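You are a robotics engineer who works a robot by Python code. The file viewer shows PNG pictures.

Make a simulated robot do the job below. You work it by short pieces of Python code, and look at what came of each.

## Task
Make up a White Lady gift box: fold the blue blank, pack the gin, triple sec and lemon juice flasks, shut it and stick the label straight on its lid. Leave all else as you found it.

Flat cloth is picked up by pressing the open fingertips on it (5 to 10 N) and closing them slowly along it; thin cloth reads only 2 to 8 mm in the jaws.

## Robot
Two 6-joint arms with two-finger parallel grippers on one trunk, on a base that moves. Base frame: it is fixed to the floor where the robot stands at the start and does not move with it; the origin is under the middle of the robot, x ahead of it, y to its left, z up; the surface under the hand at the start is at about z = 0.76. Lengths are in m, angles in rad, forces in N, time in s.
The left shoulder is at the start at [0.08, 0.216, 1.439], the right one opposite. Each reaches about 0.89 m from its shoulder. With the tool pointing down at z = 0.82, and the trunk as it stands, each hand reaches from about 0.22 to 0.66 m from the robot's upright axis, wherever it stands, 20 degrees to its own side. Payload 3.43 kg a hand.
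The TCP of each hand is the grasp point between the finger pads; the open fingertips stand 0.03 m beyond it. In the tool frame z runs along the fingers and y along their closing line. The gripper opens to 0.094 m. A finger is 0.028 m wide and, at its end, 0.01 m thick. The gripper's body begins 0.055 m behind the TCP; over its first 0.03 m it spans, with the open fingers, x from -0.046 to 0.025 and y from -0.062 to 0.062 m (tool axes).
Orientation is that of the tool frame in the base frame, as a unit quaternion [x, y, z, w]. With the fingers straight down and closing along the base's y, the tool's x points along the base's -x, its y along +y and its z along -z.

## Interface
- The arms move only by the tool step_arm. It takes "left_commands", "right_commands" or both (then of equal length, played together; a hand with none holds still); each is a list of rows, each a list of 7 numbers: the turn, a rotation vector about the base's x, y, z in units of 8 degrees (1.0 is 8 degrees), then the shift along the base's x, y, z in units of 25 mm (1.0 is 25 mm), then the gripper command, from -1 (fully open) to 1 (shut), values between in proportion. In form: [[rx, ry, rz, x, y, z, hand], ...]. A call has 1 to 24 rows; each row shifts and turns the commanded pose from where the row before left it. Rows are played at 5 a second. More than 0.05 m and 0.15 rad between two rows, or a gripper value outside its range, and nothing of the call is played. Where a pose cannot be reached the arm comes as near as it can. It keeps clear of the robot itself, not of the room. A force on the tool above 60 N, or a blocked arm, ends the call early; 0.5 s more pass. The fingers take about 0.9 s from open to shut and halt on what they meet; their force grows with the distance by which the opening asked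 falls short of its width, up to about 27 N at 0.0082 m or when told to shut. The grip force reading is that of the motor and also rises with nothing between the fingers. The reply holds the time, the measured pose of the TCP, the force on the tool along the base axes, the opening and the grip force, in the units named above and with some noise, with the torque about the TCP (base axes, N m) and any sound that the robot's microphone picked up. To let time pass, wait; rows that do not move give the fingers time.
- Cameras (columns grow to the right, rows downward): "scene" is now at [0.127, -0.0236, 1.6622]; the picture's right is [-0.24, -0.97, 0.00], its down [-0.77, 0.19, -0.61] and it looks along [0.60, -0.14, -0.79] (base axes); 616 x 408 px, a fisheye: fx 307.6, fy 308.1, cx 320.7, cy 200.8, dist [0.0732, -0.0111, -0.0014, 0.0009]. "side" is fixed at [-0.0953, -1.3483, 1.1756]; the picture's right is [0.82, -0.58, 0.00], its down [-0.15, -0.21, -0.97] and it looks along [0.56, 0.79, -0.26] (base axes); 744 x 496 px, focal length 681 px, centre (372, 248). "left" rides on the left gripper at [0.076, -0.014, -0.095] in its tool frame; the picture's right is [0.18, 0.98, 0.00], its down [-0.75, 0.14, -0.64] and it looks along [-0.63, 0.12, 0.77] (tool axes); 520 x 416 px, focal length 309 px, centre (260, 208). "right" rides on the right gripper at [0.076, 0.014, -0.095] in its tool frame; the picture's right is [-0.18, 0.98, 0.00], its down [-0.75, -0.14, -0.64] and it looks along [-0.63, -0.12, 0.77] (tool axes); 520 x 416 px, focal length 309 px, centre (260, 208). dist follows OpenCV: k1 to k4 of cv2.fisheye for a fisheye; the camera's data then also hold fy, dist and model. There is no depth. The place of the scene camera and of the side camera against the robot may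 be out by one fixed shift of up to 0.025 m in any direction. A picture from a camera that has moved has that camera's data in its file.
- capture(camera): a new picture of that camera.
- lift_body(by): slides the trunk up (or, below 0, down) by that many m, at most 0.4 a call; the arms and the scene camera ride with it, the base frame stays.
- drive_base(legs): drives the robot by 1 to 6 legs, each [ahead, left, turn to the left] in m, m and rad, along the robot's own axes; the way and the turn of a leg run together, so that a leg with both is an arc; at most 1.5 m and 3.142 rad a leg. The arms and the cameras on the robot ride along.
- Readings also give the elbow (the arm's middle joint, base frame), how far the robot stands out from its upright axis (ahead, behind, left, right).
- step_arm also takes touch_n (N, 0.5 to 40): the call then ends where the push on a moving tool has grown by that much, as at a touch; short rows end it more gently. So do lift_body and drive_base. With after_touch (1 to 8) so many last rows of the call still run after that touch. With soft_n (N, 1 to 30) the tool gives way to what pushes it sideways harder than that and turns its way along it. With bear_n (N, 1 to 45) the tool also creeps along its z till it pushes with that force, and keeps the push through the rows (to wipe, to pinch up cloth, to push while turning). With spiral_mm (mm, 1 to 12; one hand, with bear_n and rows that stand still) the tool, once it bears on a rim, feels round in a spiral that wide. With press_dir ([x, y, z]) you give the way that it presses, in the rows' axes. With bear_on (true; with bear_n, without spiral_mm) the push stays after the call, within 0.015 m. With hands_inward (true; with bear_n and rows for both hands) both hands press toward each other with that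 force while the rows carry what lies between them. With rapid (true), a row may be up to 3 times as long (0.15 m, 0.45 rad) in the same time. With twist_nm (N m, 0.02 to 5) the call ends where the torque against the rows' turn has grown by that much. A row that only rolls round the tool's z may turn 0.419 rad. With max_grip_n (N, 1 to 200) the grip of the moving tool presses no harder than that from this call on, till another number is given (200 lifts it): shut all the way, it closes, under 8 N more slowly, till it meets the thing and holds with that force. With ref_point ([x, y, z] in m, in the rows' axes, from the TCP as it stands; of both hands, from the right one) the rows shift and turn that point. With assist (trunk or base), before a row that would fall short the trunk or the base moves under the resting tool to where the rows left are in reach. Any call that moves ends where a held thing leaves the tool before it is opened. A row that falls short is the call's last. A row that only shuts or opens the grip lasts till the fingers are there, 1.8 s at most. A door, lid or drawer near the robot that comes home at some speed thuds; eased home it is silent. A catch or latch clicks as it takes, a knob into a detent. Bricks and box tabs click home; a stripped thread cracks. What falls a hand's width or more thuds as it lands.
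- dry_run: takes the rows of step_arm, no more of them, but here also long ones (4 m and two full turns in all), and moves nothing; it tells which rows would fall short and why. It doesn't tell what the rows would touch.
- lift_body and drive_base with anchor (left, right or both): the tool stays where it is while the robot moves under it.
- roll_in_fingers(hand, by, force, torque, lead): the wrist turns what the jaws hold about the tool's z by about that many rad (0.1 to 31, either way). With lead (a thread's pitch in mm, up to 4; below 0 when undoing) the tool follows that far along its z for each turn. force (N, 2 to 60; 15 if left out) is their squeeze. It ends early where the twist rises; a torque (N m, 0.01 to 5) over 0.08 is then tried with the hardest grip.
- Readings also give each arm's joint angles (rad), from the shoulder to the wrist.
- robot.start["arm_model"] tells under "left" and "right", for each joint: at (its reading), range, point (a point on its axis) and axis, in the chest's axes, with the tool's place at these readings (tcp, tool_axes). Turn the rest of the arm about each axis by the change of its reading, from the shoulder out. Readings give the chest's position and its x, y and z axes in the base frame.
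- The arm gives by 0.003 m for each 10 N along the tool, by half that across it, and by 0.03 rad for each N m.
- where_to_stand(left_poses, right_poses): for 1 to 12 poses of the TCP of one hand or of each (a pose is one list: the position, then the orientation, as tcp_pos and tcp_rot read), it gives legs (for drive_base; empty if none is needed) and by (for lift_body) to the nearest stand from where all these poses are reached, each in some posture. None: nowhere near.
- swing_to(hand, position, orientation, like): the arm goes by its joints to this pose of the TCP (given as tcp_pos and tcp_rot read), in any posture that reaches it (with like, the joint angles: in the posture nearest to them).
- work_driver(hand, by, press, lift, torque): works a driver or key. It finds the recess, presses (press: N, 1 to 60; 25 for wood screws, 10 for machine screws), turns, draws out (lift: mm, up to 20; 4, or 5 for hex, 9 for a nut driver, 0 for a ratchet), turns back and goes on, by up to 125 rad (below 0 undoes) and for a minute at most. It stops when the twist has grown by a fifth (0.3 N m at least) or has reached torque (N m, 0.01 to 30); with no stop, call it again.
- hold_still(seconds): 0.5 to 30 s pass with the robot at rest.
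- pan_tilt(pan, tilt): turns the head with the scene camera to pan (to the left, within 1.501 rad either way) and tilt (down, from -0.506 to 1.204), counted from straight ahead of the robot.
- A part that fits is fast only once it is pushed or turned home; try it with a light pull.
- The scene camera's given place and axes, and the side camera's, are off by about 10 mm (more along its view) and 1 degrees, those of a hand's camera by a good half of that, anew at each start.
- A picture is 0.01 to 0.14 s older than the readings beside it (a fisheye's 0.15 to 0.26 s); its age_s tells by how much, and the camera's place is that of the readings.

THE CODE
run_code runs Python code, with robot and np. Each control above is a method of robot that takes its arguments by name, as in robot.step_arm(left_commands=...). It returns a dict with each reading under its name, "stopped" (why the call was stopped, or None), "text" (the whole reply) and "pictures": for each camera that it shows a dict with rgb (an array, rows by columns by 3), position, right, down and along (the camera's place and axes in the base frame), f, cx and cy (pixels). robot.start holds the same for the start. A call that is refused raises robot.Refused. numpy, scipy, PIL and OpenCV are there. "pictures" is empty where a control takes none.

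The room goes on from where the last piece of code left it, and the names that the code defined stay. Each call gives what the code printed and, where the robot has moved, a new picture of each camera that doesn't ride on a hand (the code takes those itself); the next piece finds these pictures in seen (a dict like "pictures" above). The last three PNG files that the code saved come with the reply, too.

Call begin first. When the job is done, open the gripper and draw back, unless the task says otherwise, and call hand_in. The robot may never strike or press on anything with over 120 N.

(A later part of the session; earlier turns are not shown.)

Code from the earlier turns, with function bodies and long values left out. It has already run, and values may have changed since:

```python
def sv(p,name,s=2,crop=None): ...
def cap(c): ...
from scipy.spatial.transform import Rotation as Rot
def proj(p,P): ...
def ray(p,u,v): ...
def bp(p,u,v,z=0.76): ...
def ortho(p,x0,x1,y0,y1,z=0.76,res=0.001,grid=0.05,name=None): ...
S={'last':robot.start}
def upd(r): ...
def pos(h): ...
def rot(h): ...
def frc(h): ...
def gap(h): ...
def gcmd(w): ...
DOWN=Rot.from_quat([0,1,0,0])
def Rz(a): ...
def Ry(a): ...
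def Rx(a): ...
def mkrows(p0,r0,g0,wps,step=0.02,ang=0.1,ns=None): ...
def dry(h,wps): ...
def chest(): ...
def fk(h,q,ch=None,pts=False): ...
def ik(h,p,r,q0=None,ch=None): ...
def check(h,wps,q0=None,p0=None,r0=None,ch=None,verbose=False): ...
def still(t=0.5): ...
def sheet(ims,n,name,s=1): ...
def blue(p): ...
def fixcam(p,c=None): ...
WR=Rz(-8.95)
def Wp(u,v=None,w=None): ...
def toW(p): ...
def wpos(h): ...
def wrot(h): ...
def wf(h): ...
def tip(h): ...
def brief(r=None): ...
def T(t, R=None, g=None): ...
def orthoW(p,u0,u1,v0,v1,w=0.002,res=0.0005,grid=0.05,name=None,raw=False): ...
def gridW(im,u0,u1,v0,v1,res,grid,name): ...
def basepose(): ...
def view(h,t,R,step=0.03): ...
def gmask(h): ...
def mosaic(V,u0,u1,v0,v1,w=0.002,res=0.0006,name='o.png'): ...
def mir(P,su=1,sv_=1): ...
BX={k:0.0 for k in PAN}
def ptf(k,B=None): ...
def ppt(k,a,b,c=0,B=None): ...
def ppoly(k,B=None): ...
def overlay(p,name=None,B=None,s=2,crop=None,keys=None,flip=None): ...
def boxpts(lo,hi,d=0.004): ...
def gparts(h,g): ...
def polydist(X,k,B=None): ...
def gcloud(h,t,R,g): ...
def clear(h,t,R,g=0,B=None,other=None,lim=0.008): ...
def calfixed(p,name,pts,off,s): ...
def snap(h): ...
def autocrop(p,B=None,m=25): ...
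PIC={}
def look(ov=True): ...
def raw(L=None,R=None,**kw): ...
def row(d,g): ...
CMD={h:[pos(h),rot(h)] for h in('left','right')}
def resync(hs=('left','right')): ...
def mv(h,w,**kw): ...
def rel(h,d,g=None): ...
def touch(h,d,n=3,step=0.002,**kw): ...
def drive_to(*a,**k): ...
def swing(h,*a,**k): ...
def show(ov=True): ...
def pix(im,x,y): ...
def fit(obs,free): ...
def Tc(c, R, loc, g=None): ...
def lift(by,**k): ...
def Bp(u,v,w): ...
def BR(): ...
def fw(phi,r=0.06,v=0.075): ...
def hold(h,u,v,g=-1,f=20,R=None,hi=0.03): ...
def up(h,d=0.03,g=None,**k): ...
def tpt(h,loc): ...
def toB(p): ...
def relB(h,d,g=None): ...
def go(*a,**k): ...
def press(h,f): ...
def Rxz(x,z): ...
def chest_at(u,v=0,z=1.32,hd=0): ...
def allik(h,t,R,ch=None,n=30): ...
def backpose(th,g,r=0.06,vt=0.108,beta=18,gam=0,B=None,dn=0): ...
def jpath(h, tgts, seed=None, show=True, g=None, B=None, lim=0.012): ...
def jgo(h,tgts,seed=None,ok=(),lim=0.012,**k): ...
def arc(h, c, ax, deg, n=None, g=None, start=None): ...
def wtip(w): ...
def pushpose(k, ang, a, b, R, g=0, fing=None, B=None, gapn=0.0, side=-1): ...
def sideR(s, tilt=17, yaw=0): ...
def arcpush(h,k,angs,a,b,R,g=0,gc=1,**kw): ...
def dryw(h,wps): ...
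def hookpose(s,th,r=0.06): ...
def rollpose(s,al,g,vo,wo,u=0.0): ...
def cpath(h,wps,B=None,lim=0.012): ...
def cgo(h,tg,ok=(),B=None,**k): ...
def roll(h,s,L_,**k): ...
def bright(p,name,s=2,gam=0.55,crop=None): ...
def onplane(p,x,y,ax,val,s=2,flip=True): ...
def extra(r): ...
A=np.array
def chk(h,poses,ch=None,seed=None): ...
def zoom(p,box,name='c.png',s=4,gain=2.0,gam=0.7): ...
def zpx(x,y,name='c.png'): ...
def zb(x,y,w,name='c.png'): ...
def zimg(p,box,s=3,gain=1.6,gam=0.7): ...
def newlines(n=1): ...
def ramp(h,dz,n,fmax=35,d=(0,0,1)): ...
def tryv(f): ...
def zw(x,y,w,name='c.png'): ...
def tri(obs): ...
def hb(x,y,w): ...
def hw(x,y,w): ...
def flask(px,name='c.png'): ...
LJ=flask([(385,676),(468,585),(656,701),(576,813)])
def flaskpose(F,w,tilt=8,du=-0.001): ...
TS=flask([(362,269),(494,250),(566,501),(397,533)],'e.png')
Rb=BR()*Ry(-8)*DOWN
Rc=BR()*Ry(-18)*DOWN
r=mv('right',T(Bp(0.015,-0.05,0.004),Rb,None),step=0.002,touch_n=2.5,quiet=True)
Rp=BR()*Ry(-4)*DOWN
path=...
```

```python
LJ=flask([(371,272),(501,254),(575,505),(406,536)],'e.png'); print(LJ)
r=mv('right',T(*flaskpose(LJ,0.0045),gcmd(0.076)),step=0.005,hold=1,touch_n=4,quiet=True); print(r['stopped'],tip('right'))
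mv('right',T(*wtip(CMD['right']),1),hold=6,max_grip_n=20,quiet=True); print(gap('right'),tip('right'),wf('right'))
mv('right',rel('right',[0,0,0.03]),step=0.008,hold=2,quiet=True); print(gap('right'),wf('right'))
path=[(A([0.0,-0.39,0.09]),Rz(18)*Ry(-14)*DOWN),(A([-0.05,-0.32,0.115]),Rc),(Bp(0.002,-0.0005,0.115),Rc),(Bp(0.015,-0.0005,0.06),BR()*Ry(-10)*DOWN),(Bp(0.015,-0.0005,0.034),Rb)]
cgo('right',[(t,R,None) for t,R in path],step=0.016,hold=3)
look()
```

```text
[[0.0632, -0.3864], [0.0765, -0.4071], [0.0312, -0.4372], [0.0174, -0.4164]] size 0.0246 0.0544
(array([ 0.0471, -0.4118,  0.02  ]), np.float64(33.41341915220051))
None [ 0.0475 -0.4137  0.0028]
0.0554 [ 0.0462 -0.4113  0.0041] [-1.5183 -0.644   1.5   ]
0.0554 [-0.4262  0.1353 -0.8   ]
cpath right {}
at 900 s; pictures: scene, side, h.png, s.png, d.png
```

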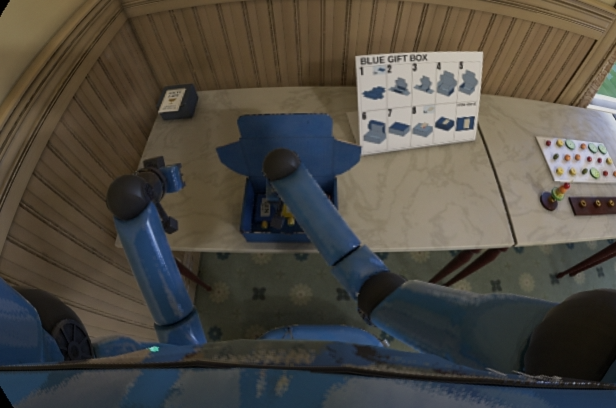

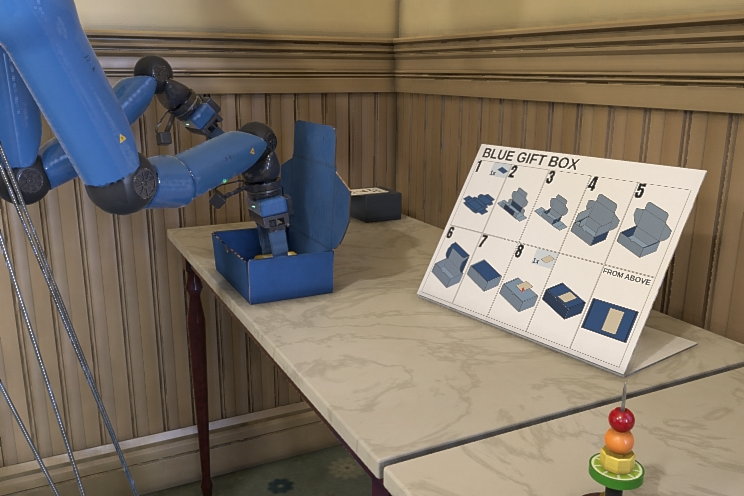

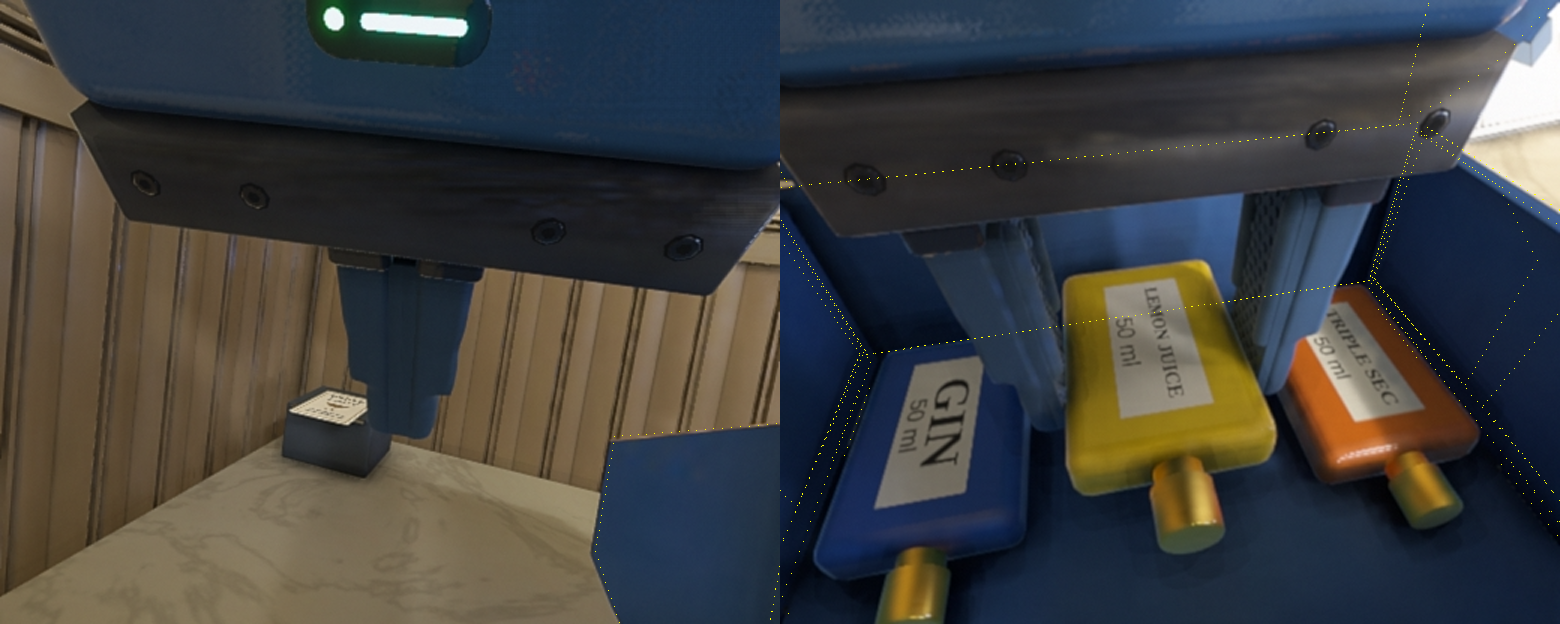

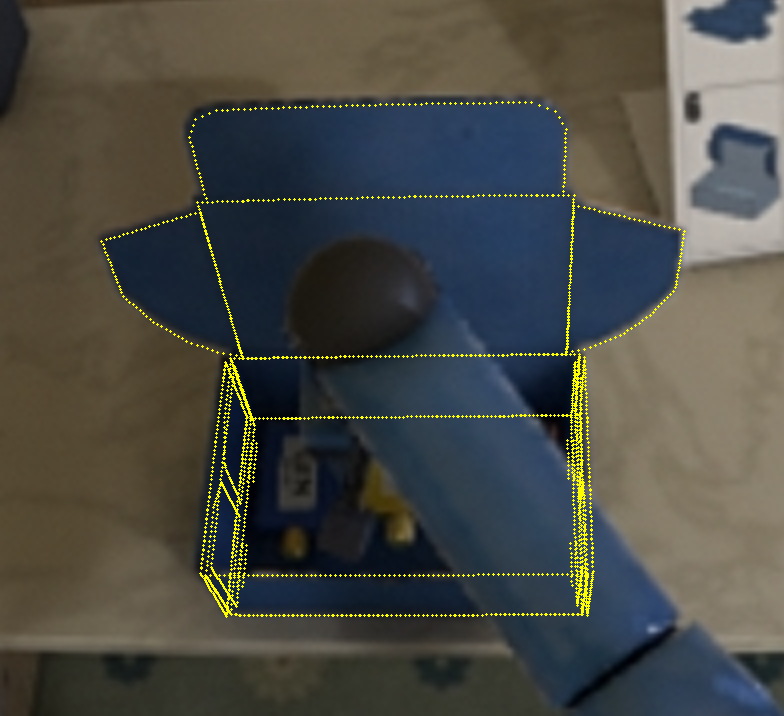

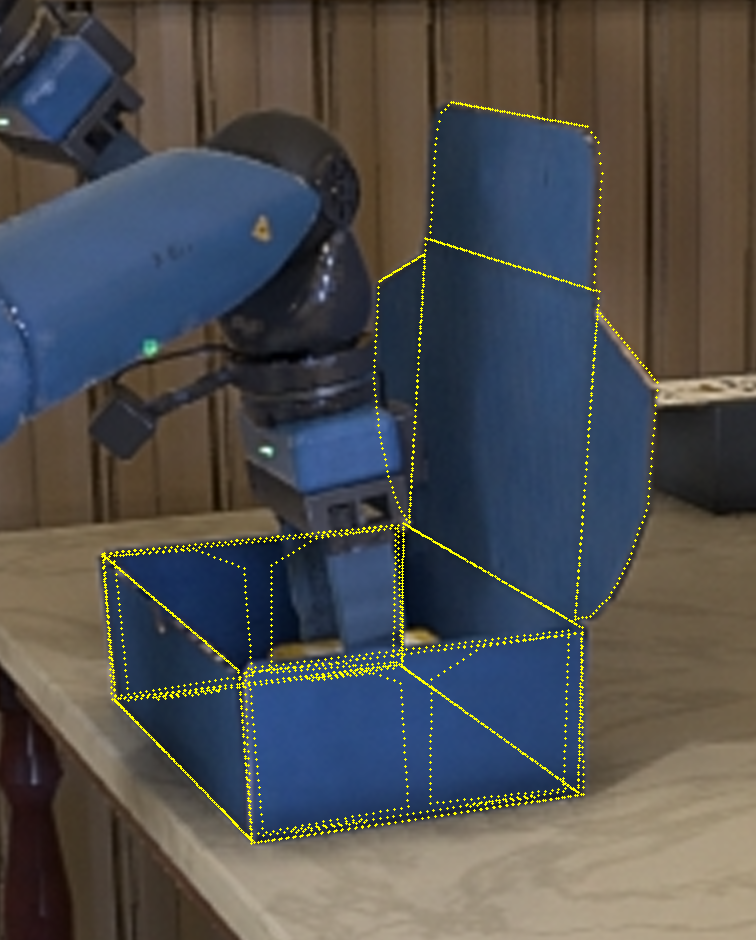

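```python
r=mv('right',T(Bp(0.015,-0.0005,0.004),Rb,None),step=0.003,touch_n=2.5,quiet=True); print(toB(tip('right')),wf('right'))
assert toB(tip('right'))[2]<0.011
mv('right',T(*wtip(CMD['right']),gcmd(0.063)),hold=5,quiet=True)
mv('right',T(Bp(0.015,-0.0005,0.04),Rb,gcmd(0.063)),step=0.008,quiet=True,max_grip_n=200)
mv('right',T(Bp(-0.02,0.0,0.115),BR()*Ry(-15)*DOWN,gcmd(0.094)),step=0.012,hold=4,quiet=True)
look()
zoom(PIC['right'],(0,110,520,416),s=3,gain=1.5,name='s.png')
```

```text
>> stopped in row 11 (right hand): the force on the tool changed by as much as was asked; the commanded pose now lies on the row's line, as far along as the tool got
[0.0151 0.0001 0.007 ] [1.1022 0.0723 0.5   ]
at 908 s; pictures: scene, side, h.png, d.png, s.png
```

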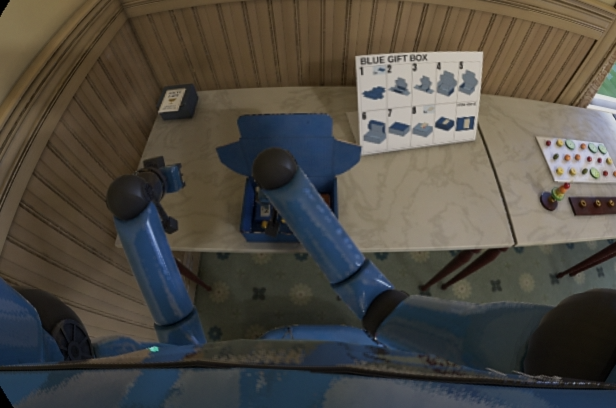

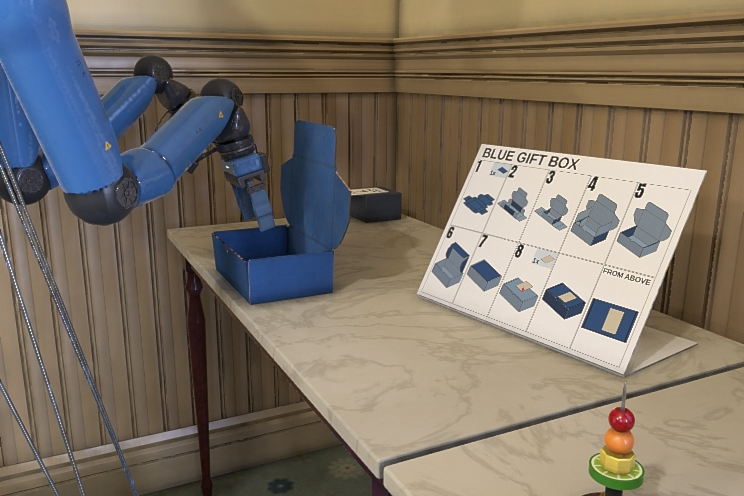

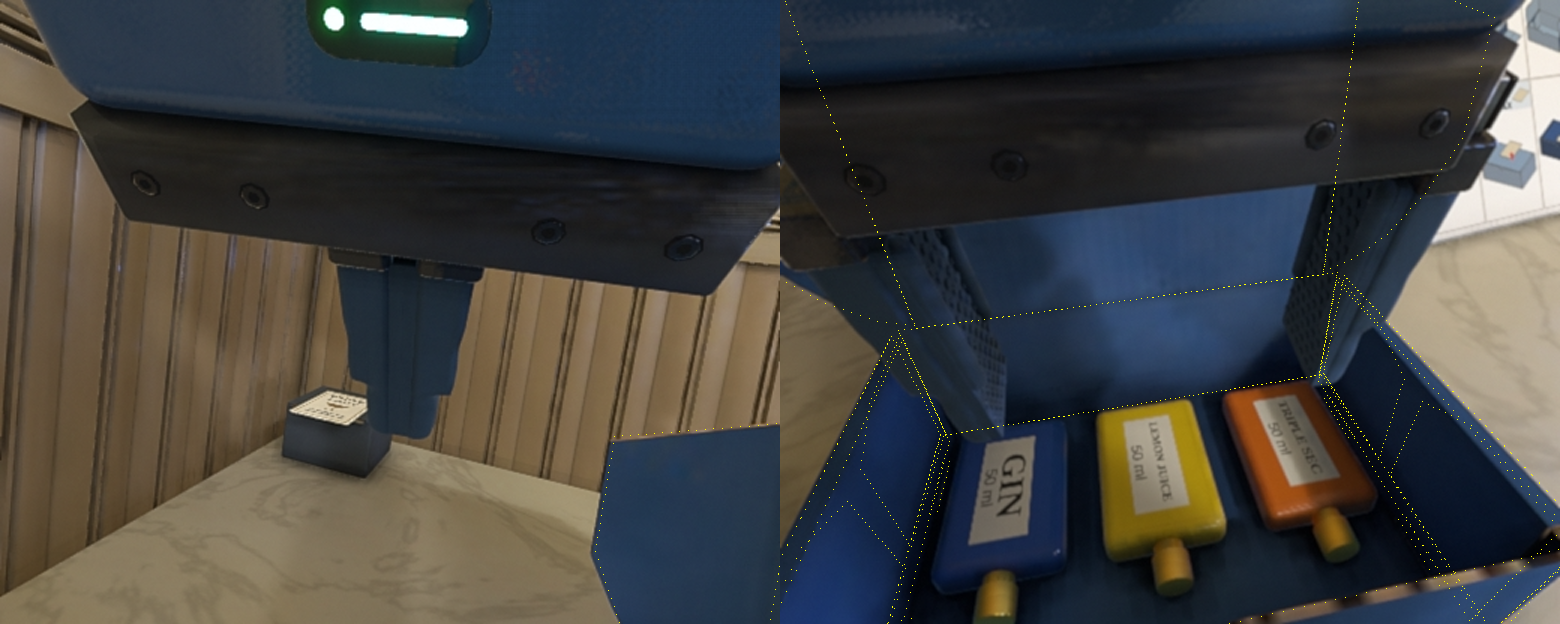

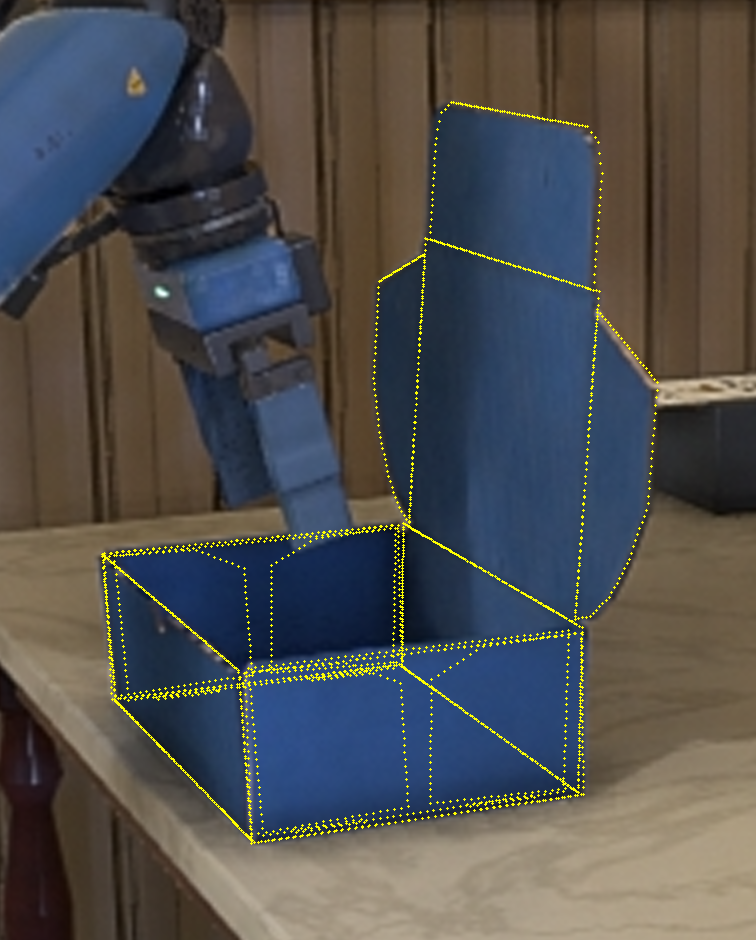

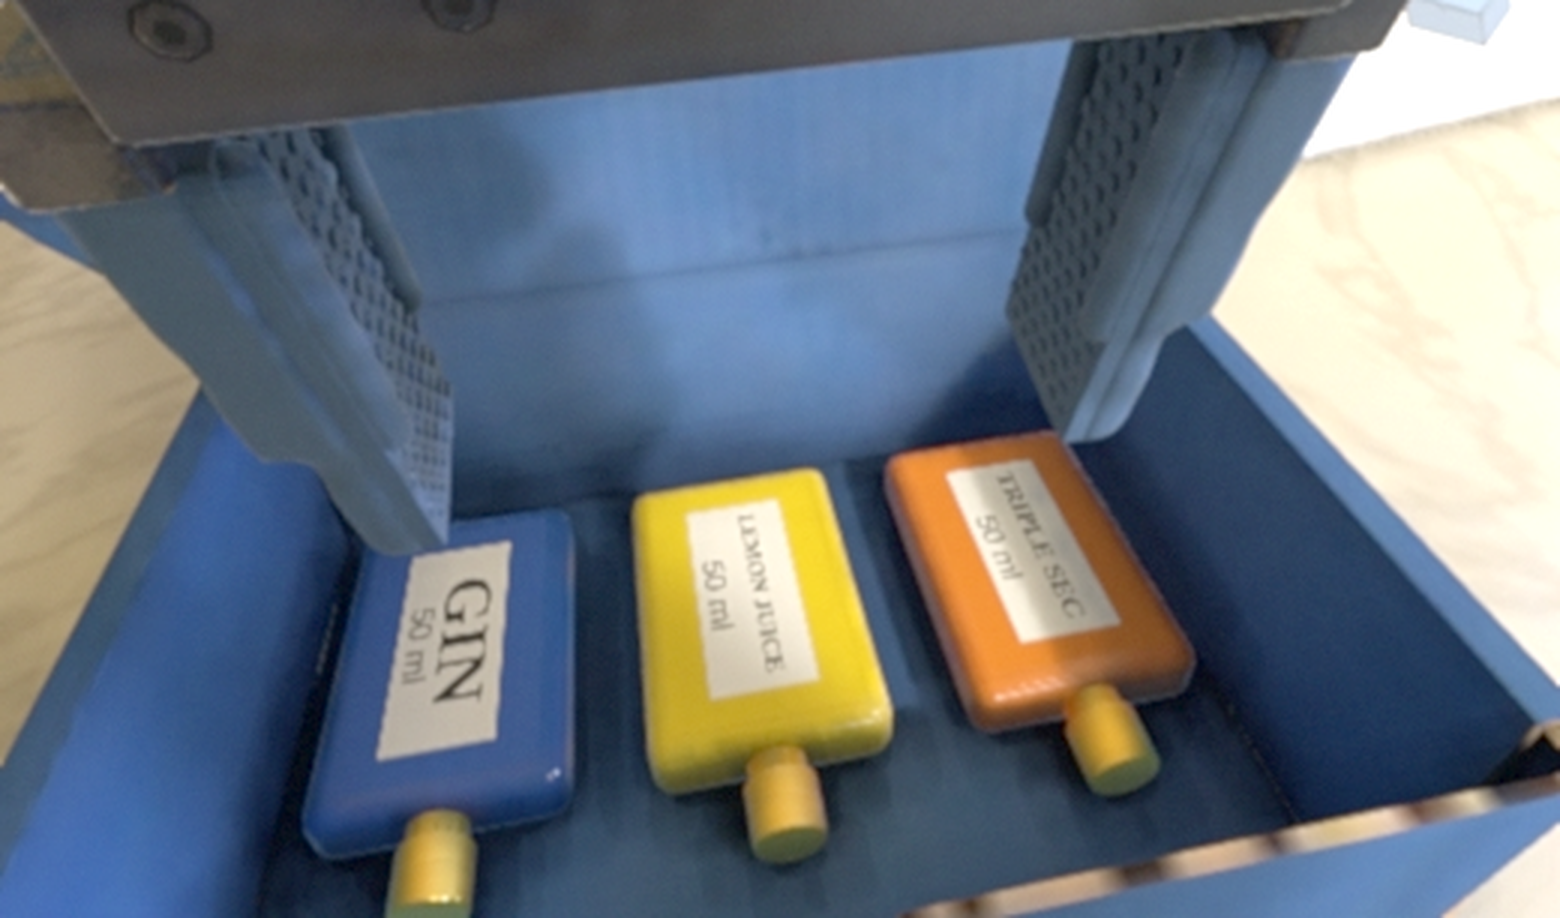

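```python
print(BX)
def pframe(k,B=None):
    Rm,t=ptf(k,B); return Rot.from_matrix(Rm),t
def tuckpose(th,s=1,r=0.04,vin=0.088,B=None,cam=1):
    B=dict(BX if B is None else B,tuck=th); Rm,t=ptf('tuck',B)
    return Rm@A([0.304+r,s*vin,0])+t, Rot.from_matrix(Rm)*Rxz([cam,0,0],[0,-s,0])
ch=chest_at(-0.56,-0.065,1.36)
for cam in (1,-1):
    print(cam); chk('left',[tuckpose(a,cam=cam) for a in (0,30,60,100)],ch,seed=A([0.2,0.3,0,1.4,1.3,-1.6,-0.3+cam*1.5]))
    print([clear('left',*tuckpose(a,cam=cam),0.006,dict(BX,tuck=a),lim=0.015) for a in (0,30,60,100)])
```

```text
{'base': 0.0, 'front': 88, 'back': 88, 'lid': -3, 'tuck': 0.0, 'efL': 90, 'ebL': 90, 'flL': 0.0, 'sL': 90, 'spL': 90, 'inL': 90, 'efR': 90, 'ebR': 90, 'flR': 0.0, 'sR': 90, 'spR': 90, 'inR': 90, 'u': -0.048, 'v': -0.065, 'yaw': np.float64(0.5432362990948159)}
1
[0.047 0.024 0.268] [ 0.2   0.54  0.    1.02  1.57 -1.76  1.65] 0.0000 wrist v 0.259
[0.027 0.024 0.265] [ 0.21  0.47  0.    1.12  1.58 -1.77  1.16] 0.0000 wrist v 0.259
[0.011 0.024 0.251] [ 0.22  0.42  0.    1.16  1.57 -1.78  0.62] 0.0000 wrist v 0.259
[0.004 0.023 0.225] [ 0.22  0.41  0.    1.09  1.56 -1.78 -0.16] 0.0000 wrist v 0.258
[['f+-tuck 3', 'f--tuck 3'], ['f+-tuck 3', 'f--tuck 3'], ['f+-tuck 3', 'f--tuck 3', 'body-flL 9'], ['f+-tuck 3', 'f--tuck 3', 'body-flL 1']]
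-1
[0.047 0.024 0.268] [ 0.2   0.54  0.    1.02  1.57 -1.76 -1.5 ] 0.0000 wrist v 0.259
[0.027 0.024 0.265] [ 0.21  0.47  0.    1.12  1.58 -1.77 -1.98] 0.0000 wrist v 0.259
[0.011 0.024 0.251] [ 0.22  0.42  0.    1.16  1.57 -1.78 -2.52] 0.0000 wrist v 0.259
[0.004 0.023 0.225] [ 0.22  0.34  0.    1.32  1.51 -1.74 -3.  ] 0.0421 wrist v 0.258
[['f+-tuck 3', 'f--tuck 3'], ['f+-tuck 3', 'f--tuck 3'], ['f+-tuck 3', 'f--tuck 3'], ['f+-tuck 3', 'f--tuck 3', 'body-flL 4']]
at 908 s; pictures: none, as the robot has not moved
```

```python
def tuckpose(th,s=1,r=0.034,vin=0.086,B=None,be=22,back=0.0):
    B=dict(BX if B is None else B,tuck=th); Rm,t=ptf('tuck',B); b=np.radians(be); z=A([-np.sin(b),-s*np.cos(b),0])
    return Rm@(A([0.304+r,s*vin,0])-back*z)+t, Rot.from_matrix(Rm)*Rxz([1,0,0],z)
ch=chest_at(-0.56,-0.065,1.36)
chk('left',[tuckpose(0,back=0.05)]+[tuckpose(a) for a in (0,30,60,100)]+[tuckpose(60,back=0.05)],ch,seed=A([0.2,0.3,0,1.4,1.3,-1.6,1.2]))
print([clear('left',*tuckpose(a),0.006,dict(BX,tuck=a),lim=0.02) for a in (0,30,60,100)])
Rs=BR()*Ry(-15)*DOWN
print(clear('right',Bp(-0.02,-0.118,0.084),Rs,0,dict(BX,tuck=100),lim=0.03,other=(*tuckpose(100),0.004)))
chk('right',[(Bp(-0.02,-0.118,0.12),Rs),(Bp(-0.02,-0.118,0.084),Rs)],ch)
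cgo('right',[(Bp(-0.03,-0.20,0.13),BR()*Ry(-22)*DOWN,1)],step=0.02)
drive_to(-0.56,-0.065,0)
lift(1.36-S['last']['chest position'][2])
print(tip('left'),tip('right'),basepose())
```

```text
[0.048 0.068 0.281] [ 0.25  0.6   0.    1.24  1.25 -1.92  1.82] 0.0000 wrist v 0.286
[0.046 0.022 0.262] [ 0.17  0.55  0.    1.25  1.23 -1.83  1.82] 0.0000 wrist v 0.240
[0.029 0.022 0.259] [ 0.19  0.37  0.    1.52  1.24 -1.68  1.4 ] 0.0000 wrist v 0.239
[0.016 0.022 0.248] [ 0.21  0.22  0.    1.61  1.33 -1.51  0.85] 0.0000 wrist v 0.239
[0.01  0.022 0.225] [ 0.22  0.15  0.    1.44  1.6  -1.39 -0.06] 0.0000 wrist v 0.239
[-0.     0.068  0.259] [ 0.32  0.21  0.    1.65  1.36 -1.62  0.86] 0.0000 wrist v 0.285
[['f+-tuck 3', 'f--tuck 3'], ['f+-tuck 3', 'f--tuck 3'], ['f+-tuck 3', 'f--tuck 3'], ['f+-lid 18', 'f+-tuck 3', 'f--tuck 3']]
['f+-efR 5', 'f+-ebR 28', 'f+-sR 5', 'f+-spR 3', 'f+-inR 3', 'f--efR 5', 'f--ebR 28', 'f--sR 3', 'f--spR 3', 'f--inR 4']
[-0.067 -0.183  0.12 ] [-0.27  0.07  0.    1.95 -0.07 -1.77  0.24] 0.0000 wrist v -0.184
[-0.067 -0.183  0.084] [-0.27  0.05  0.    1.86 -0.07 -1.66  0.24] 0.0000 wrist v -0.184
cpath right {}
base [-0.56  -0.064 -0.16 ] None
chest [-0.0316, -0.1325, 1.3598] None
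[-0.0654  0.2543  0.2486] [-0.1021 -0.1998  0.1596] (np.float64(-0.5603261619879545), np.float64(-0.06425365508551727), np.float64(-0.16002894258009093))
at 914 s; pictures: scene, side
```

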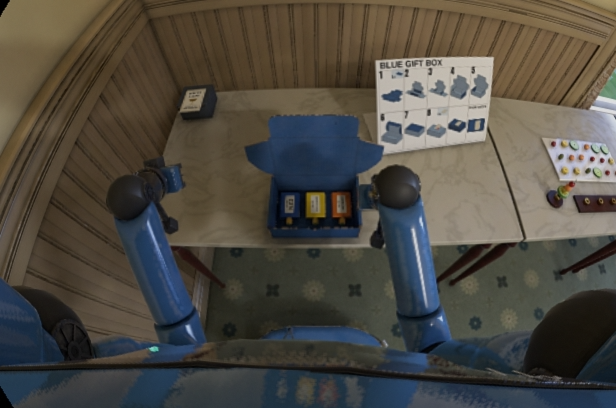

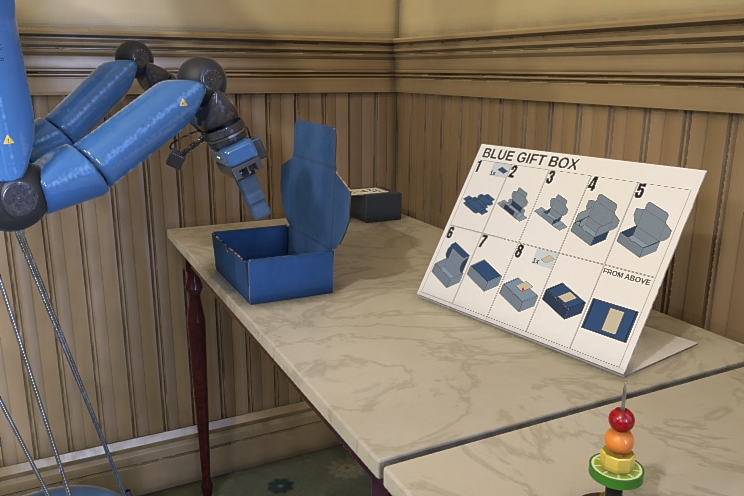

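```python
cgo('right',[(Bp(-0.02,-0.118,0.10),Rs,1)],step=0.015,hold=1)
mv('right',T(Bp(-0.02,-0.118,0.087),Rs,1),step=0.005,hold=1,quiet=True)
ramp('right',-0.003,6,17)
t,R=tuckpose(0,back=0.06)
jgo('left',[(t,R,gcmd(0.04))],seed=A([0.25,0.6,0,1.24,1.25,-1.92,1.82]),quiet=True)
mv('left',T(t,R,gcmd(0.04)),hold=3,quiet=True)
print(tip('left'),wf('left'),wf('right'))
look()
```

```text
cpath right {}
0 [0.7 0.2 1.1] [-0.0186 -0.1193  0.0839]
1 [ 2.3 -0.4  7.5] [-0.0187 -0.1192  0.0836]
2 [ 1.9 -1.3 11.3] [-0.0188 -0.1189  0.0836]
3 [ 1.1 -0.5 17.9] [-0.0188 -0.1191  0.0835]
jpath left 18 q [ 0.27  0.6   0.    1.25  1.26 -1.94  1.82] {}
[0.0471 0.0777 0.2837] [ 0.0156 -0.0988  0.1   ] [ 1.0812 -0.4371 15.8   ]
at 926 s; pictures: scene, side, h.png, s.png, d.png
```

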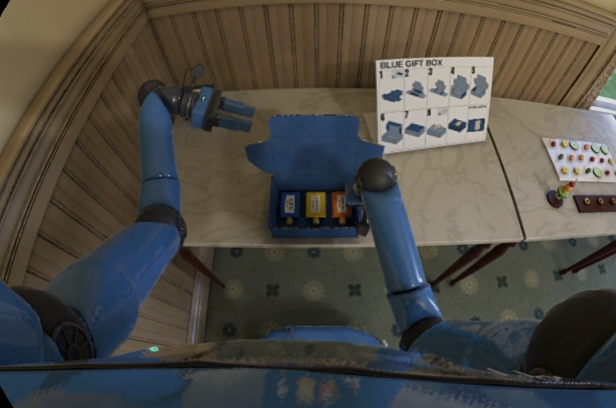

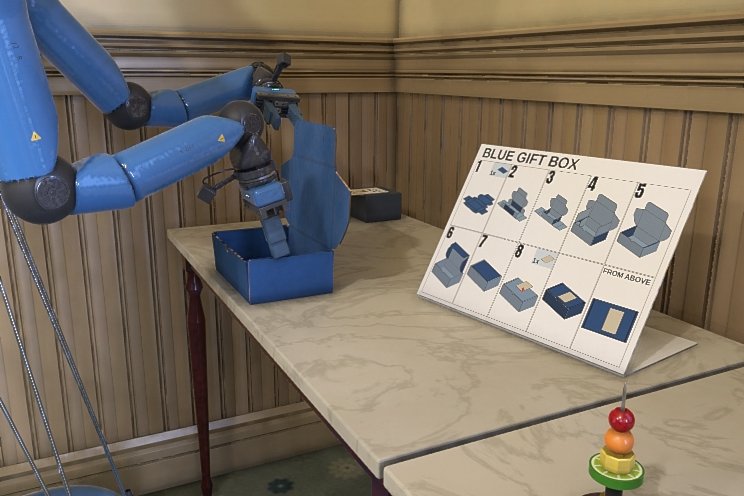

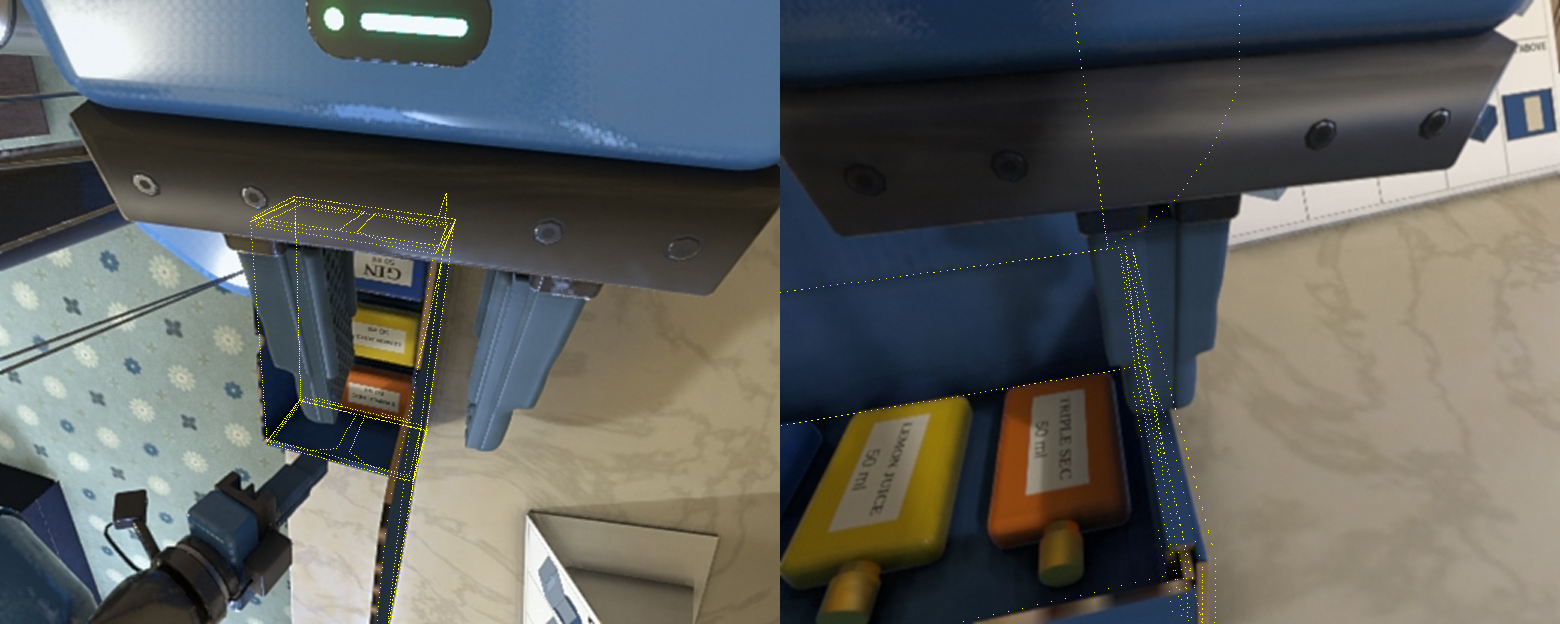

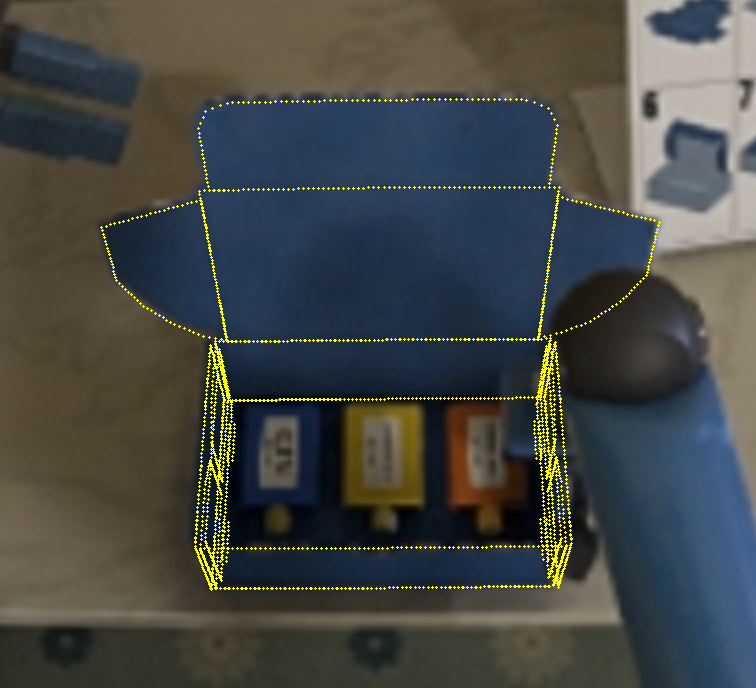

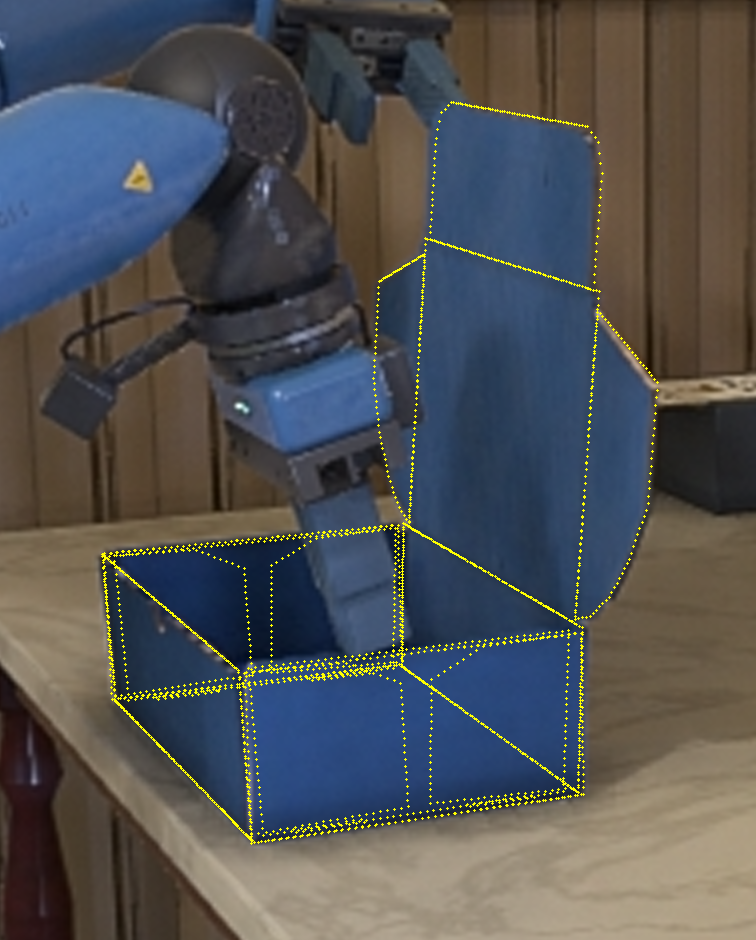

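```python
BX['lid']=-2.3
mv('left',T(*tuckpose(0),gcmd(0.03)),step=0.01,hold=1,quiet=True)
mv('left',T(*tuckpose(0),gcmd(0.012)),hold=3,quiet=True)
mv('left',T(*tuckpose(0),1),hold=6,quiet=True,max_grip_n=15)
print(gap('left'),wf('left'))
def wt(h): return WR.inv().apply(S['last'][h+'_ft_torque'])
for a in (12,24,36,48):
    mv('left',[T(*tuckpose(x),1) for x in (a-6,a)],step=0.004,ang=0.06,hold=2,quiet=True)
    print(a,gap('left'),wf('left').round(1),wt('left').round(2),wf('right').round(1))
    if np.linalg.norm(wf('left'))>14: break
BX['tuck']=a
look()
```

```text
0.0023 [-0.5981 -0.7016 -0.6   ]
12 0.0024 [-1.7 -1.   0.5] [ 0.03  0.22 -0.1 ] [ 1.8  0.7 16.1]
24 0.0026 [-1.6 -1.3 -0.3] [ 0.03  0.4  -0.18] [-0.8 -0.8 17.6]
36 0.0026 [-2.2 -0.6  0.1] [-0.03  0.4  -0.2 ] [ 0.6 -1.3 16.5]
48 0.0026 [-1.9  1.   0.5] [ 0.    0.36 -0.23] [ 0.2 -0.8 17.4]
at 935 s; pictures: scene, side, h.png, s.png, d.png
```

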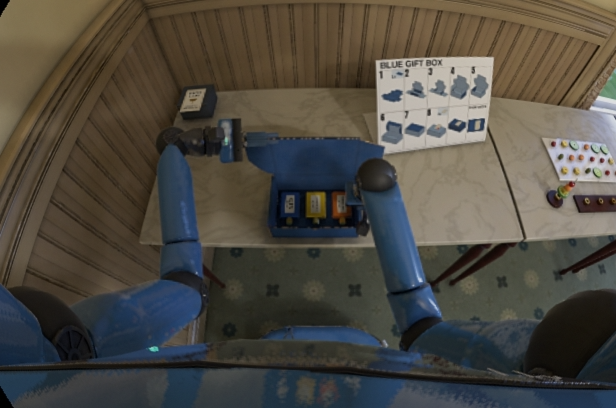

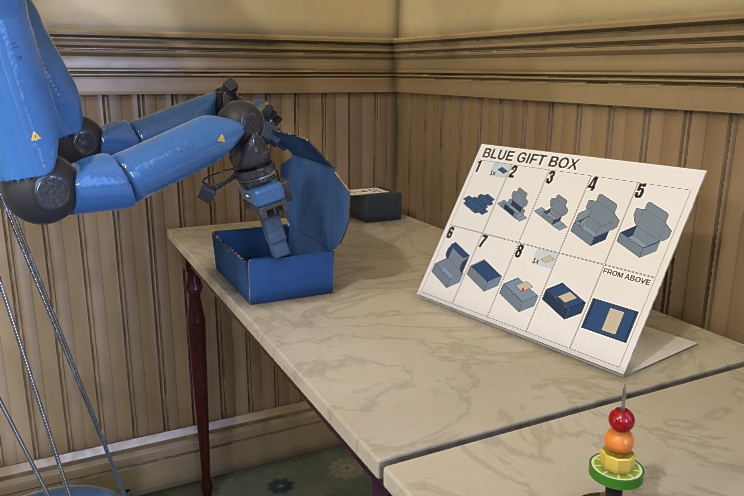

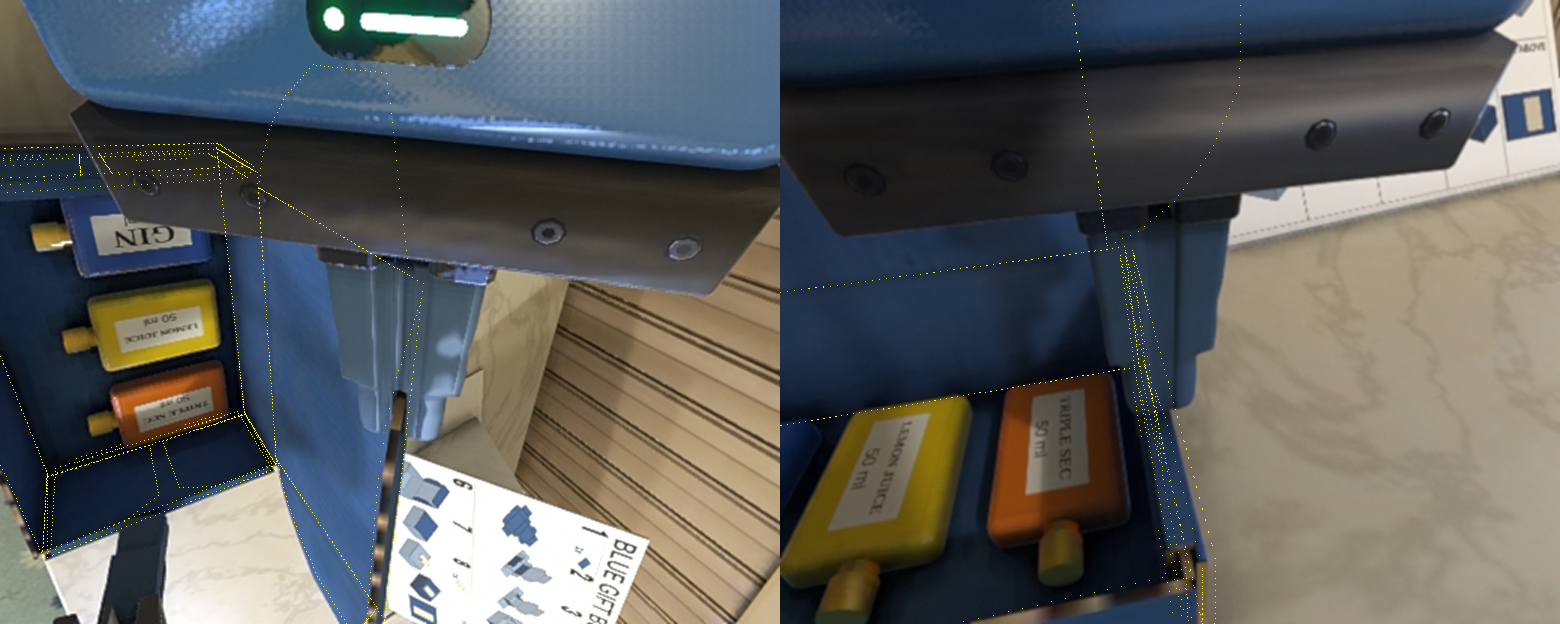

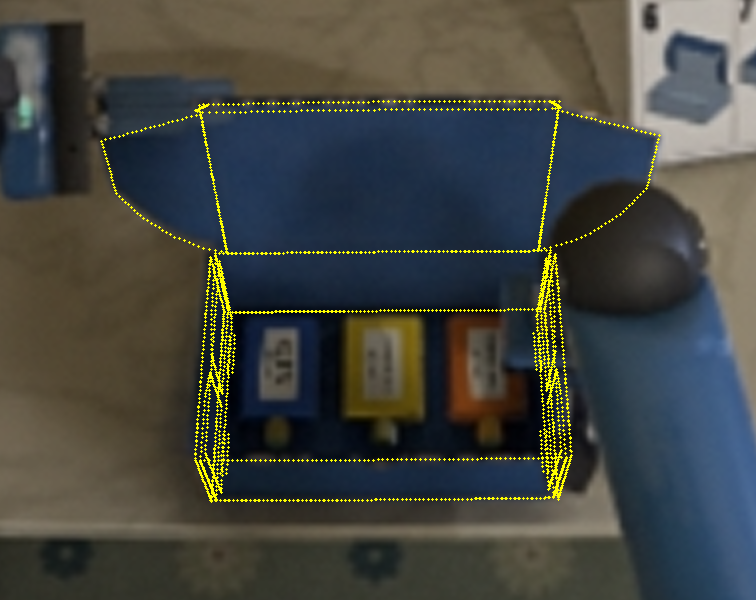

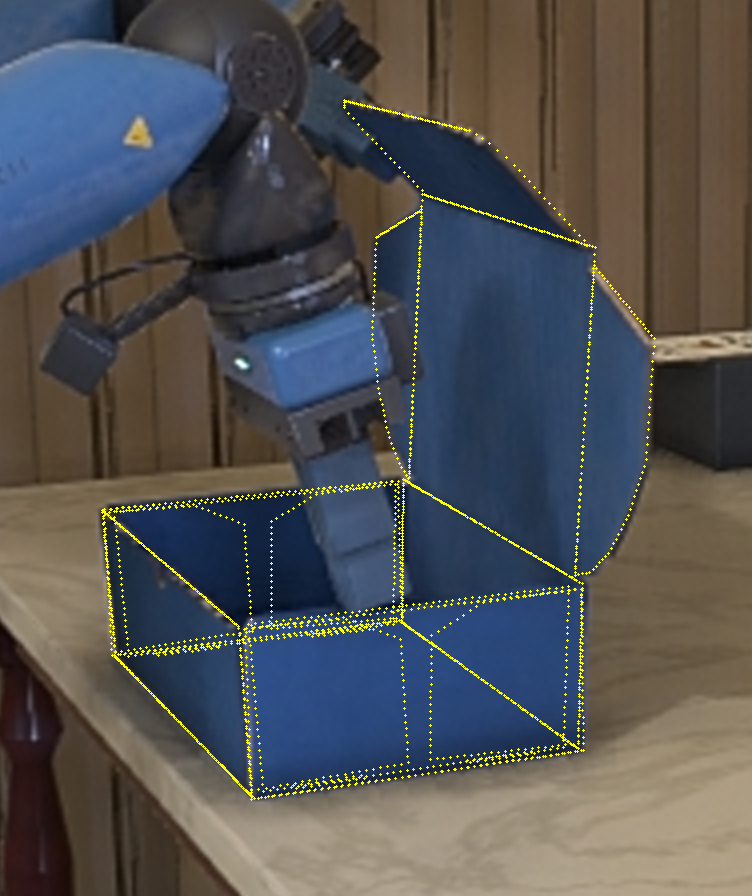

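```python
def cmom(h,c,ax):
    # moment of the sensed load about the axis through c
    tcp=tip(h)-wrot(h).apply([0,0,0.03]); F=WR.inv().apply(S['last'].get(h+'_mean force',S['last'][h+'_wrist_force']))
    return float((wt(h)+np.cross(tcp-c,F))@np.asarray(ax))
ct=ppt('lid',0.304,0,0)
prev=48
for a in (60,72,84,95,95,85,75,65,58):
    mv('left',[T(*tuckpose(x),1) for x in ((prev+a)/2,a)],step=0.004,ang=0.06,hold=4,quiet=True); prev=a
    print(a,gap('left'),wf('left').round(1),wt('left').round(2),'M %.3f'%cmom('left',ct,[0,1,0]),wf('right').round(1))
    if np.linalg.norm(wf('left'))>14: break
BX['tuck']=a
look()
```

```text
60 0.0025 [-2.  -0.2  0.7] [-0.02  0.32 -0.24] M 0.275 [ 1.6 -0.1 17.4]
72 0.0025 [-1.5 -0.4 -0.1] [ 0.03  0.35 -0.33] M 0.314 [ 0.5 -0.1 17.5]
84 0.0024 [-1.3  0.3  0.6] [ 0.04  0.36 -0.29] M 0.346 [ 0.9  0.  17.3]
95 0.0024 [-0.9 -1.2 -0.3] [ 0.04  0.29 -0.3 ] M 0.288 [ 1.5 -0.4 17.8]
95 0.0024 [-2.6 -0.3  0.6] [ 0.04  0.27 -0.26] M 0.271 [ 0.9  0.  17.1]
85 0.0023 [-0.6  0.   0.3] [ 0.    0.25 -0.27] M 0.240 [ 1.7 -0.  17.4]
75 0.0023 [ 0.1 -0.1 -0.4] [ 0.01  0.17 -0.23] M 0.159 [ 1.   0.6 16.9]
65 0.0023 [ 0.1 -1.2  0. ] [ 0.07  0.09 -0.01] M 0.092 [ 0.4 -1.  17.6]
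58 0.0023 [-0.2 -1.1 -0.1] [ 0.1   0.1  -0.02] M 0.098 [ 0.7 -0.2 17.2]
at 950 s; pictures: scene, side, h.png, s.png, d.png
```

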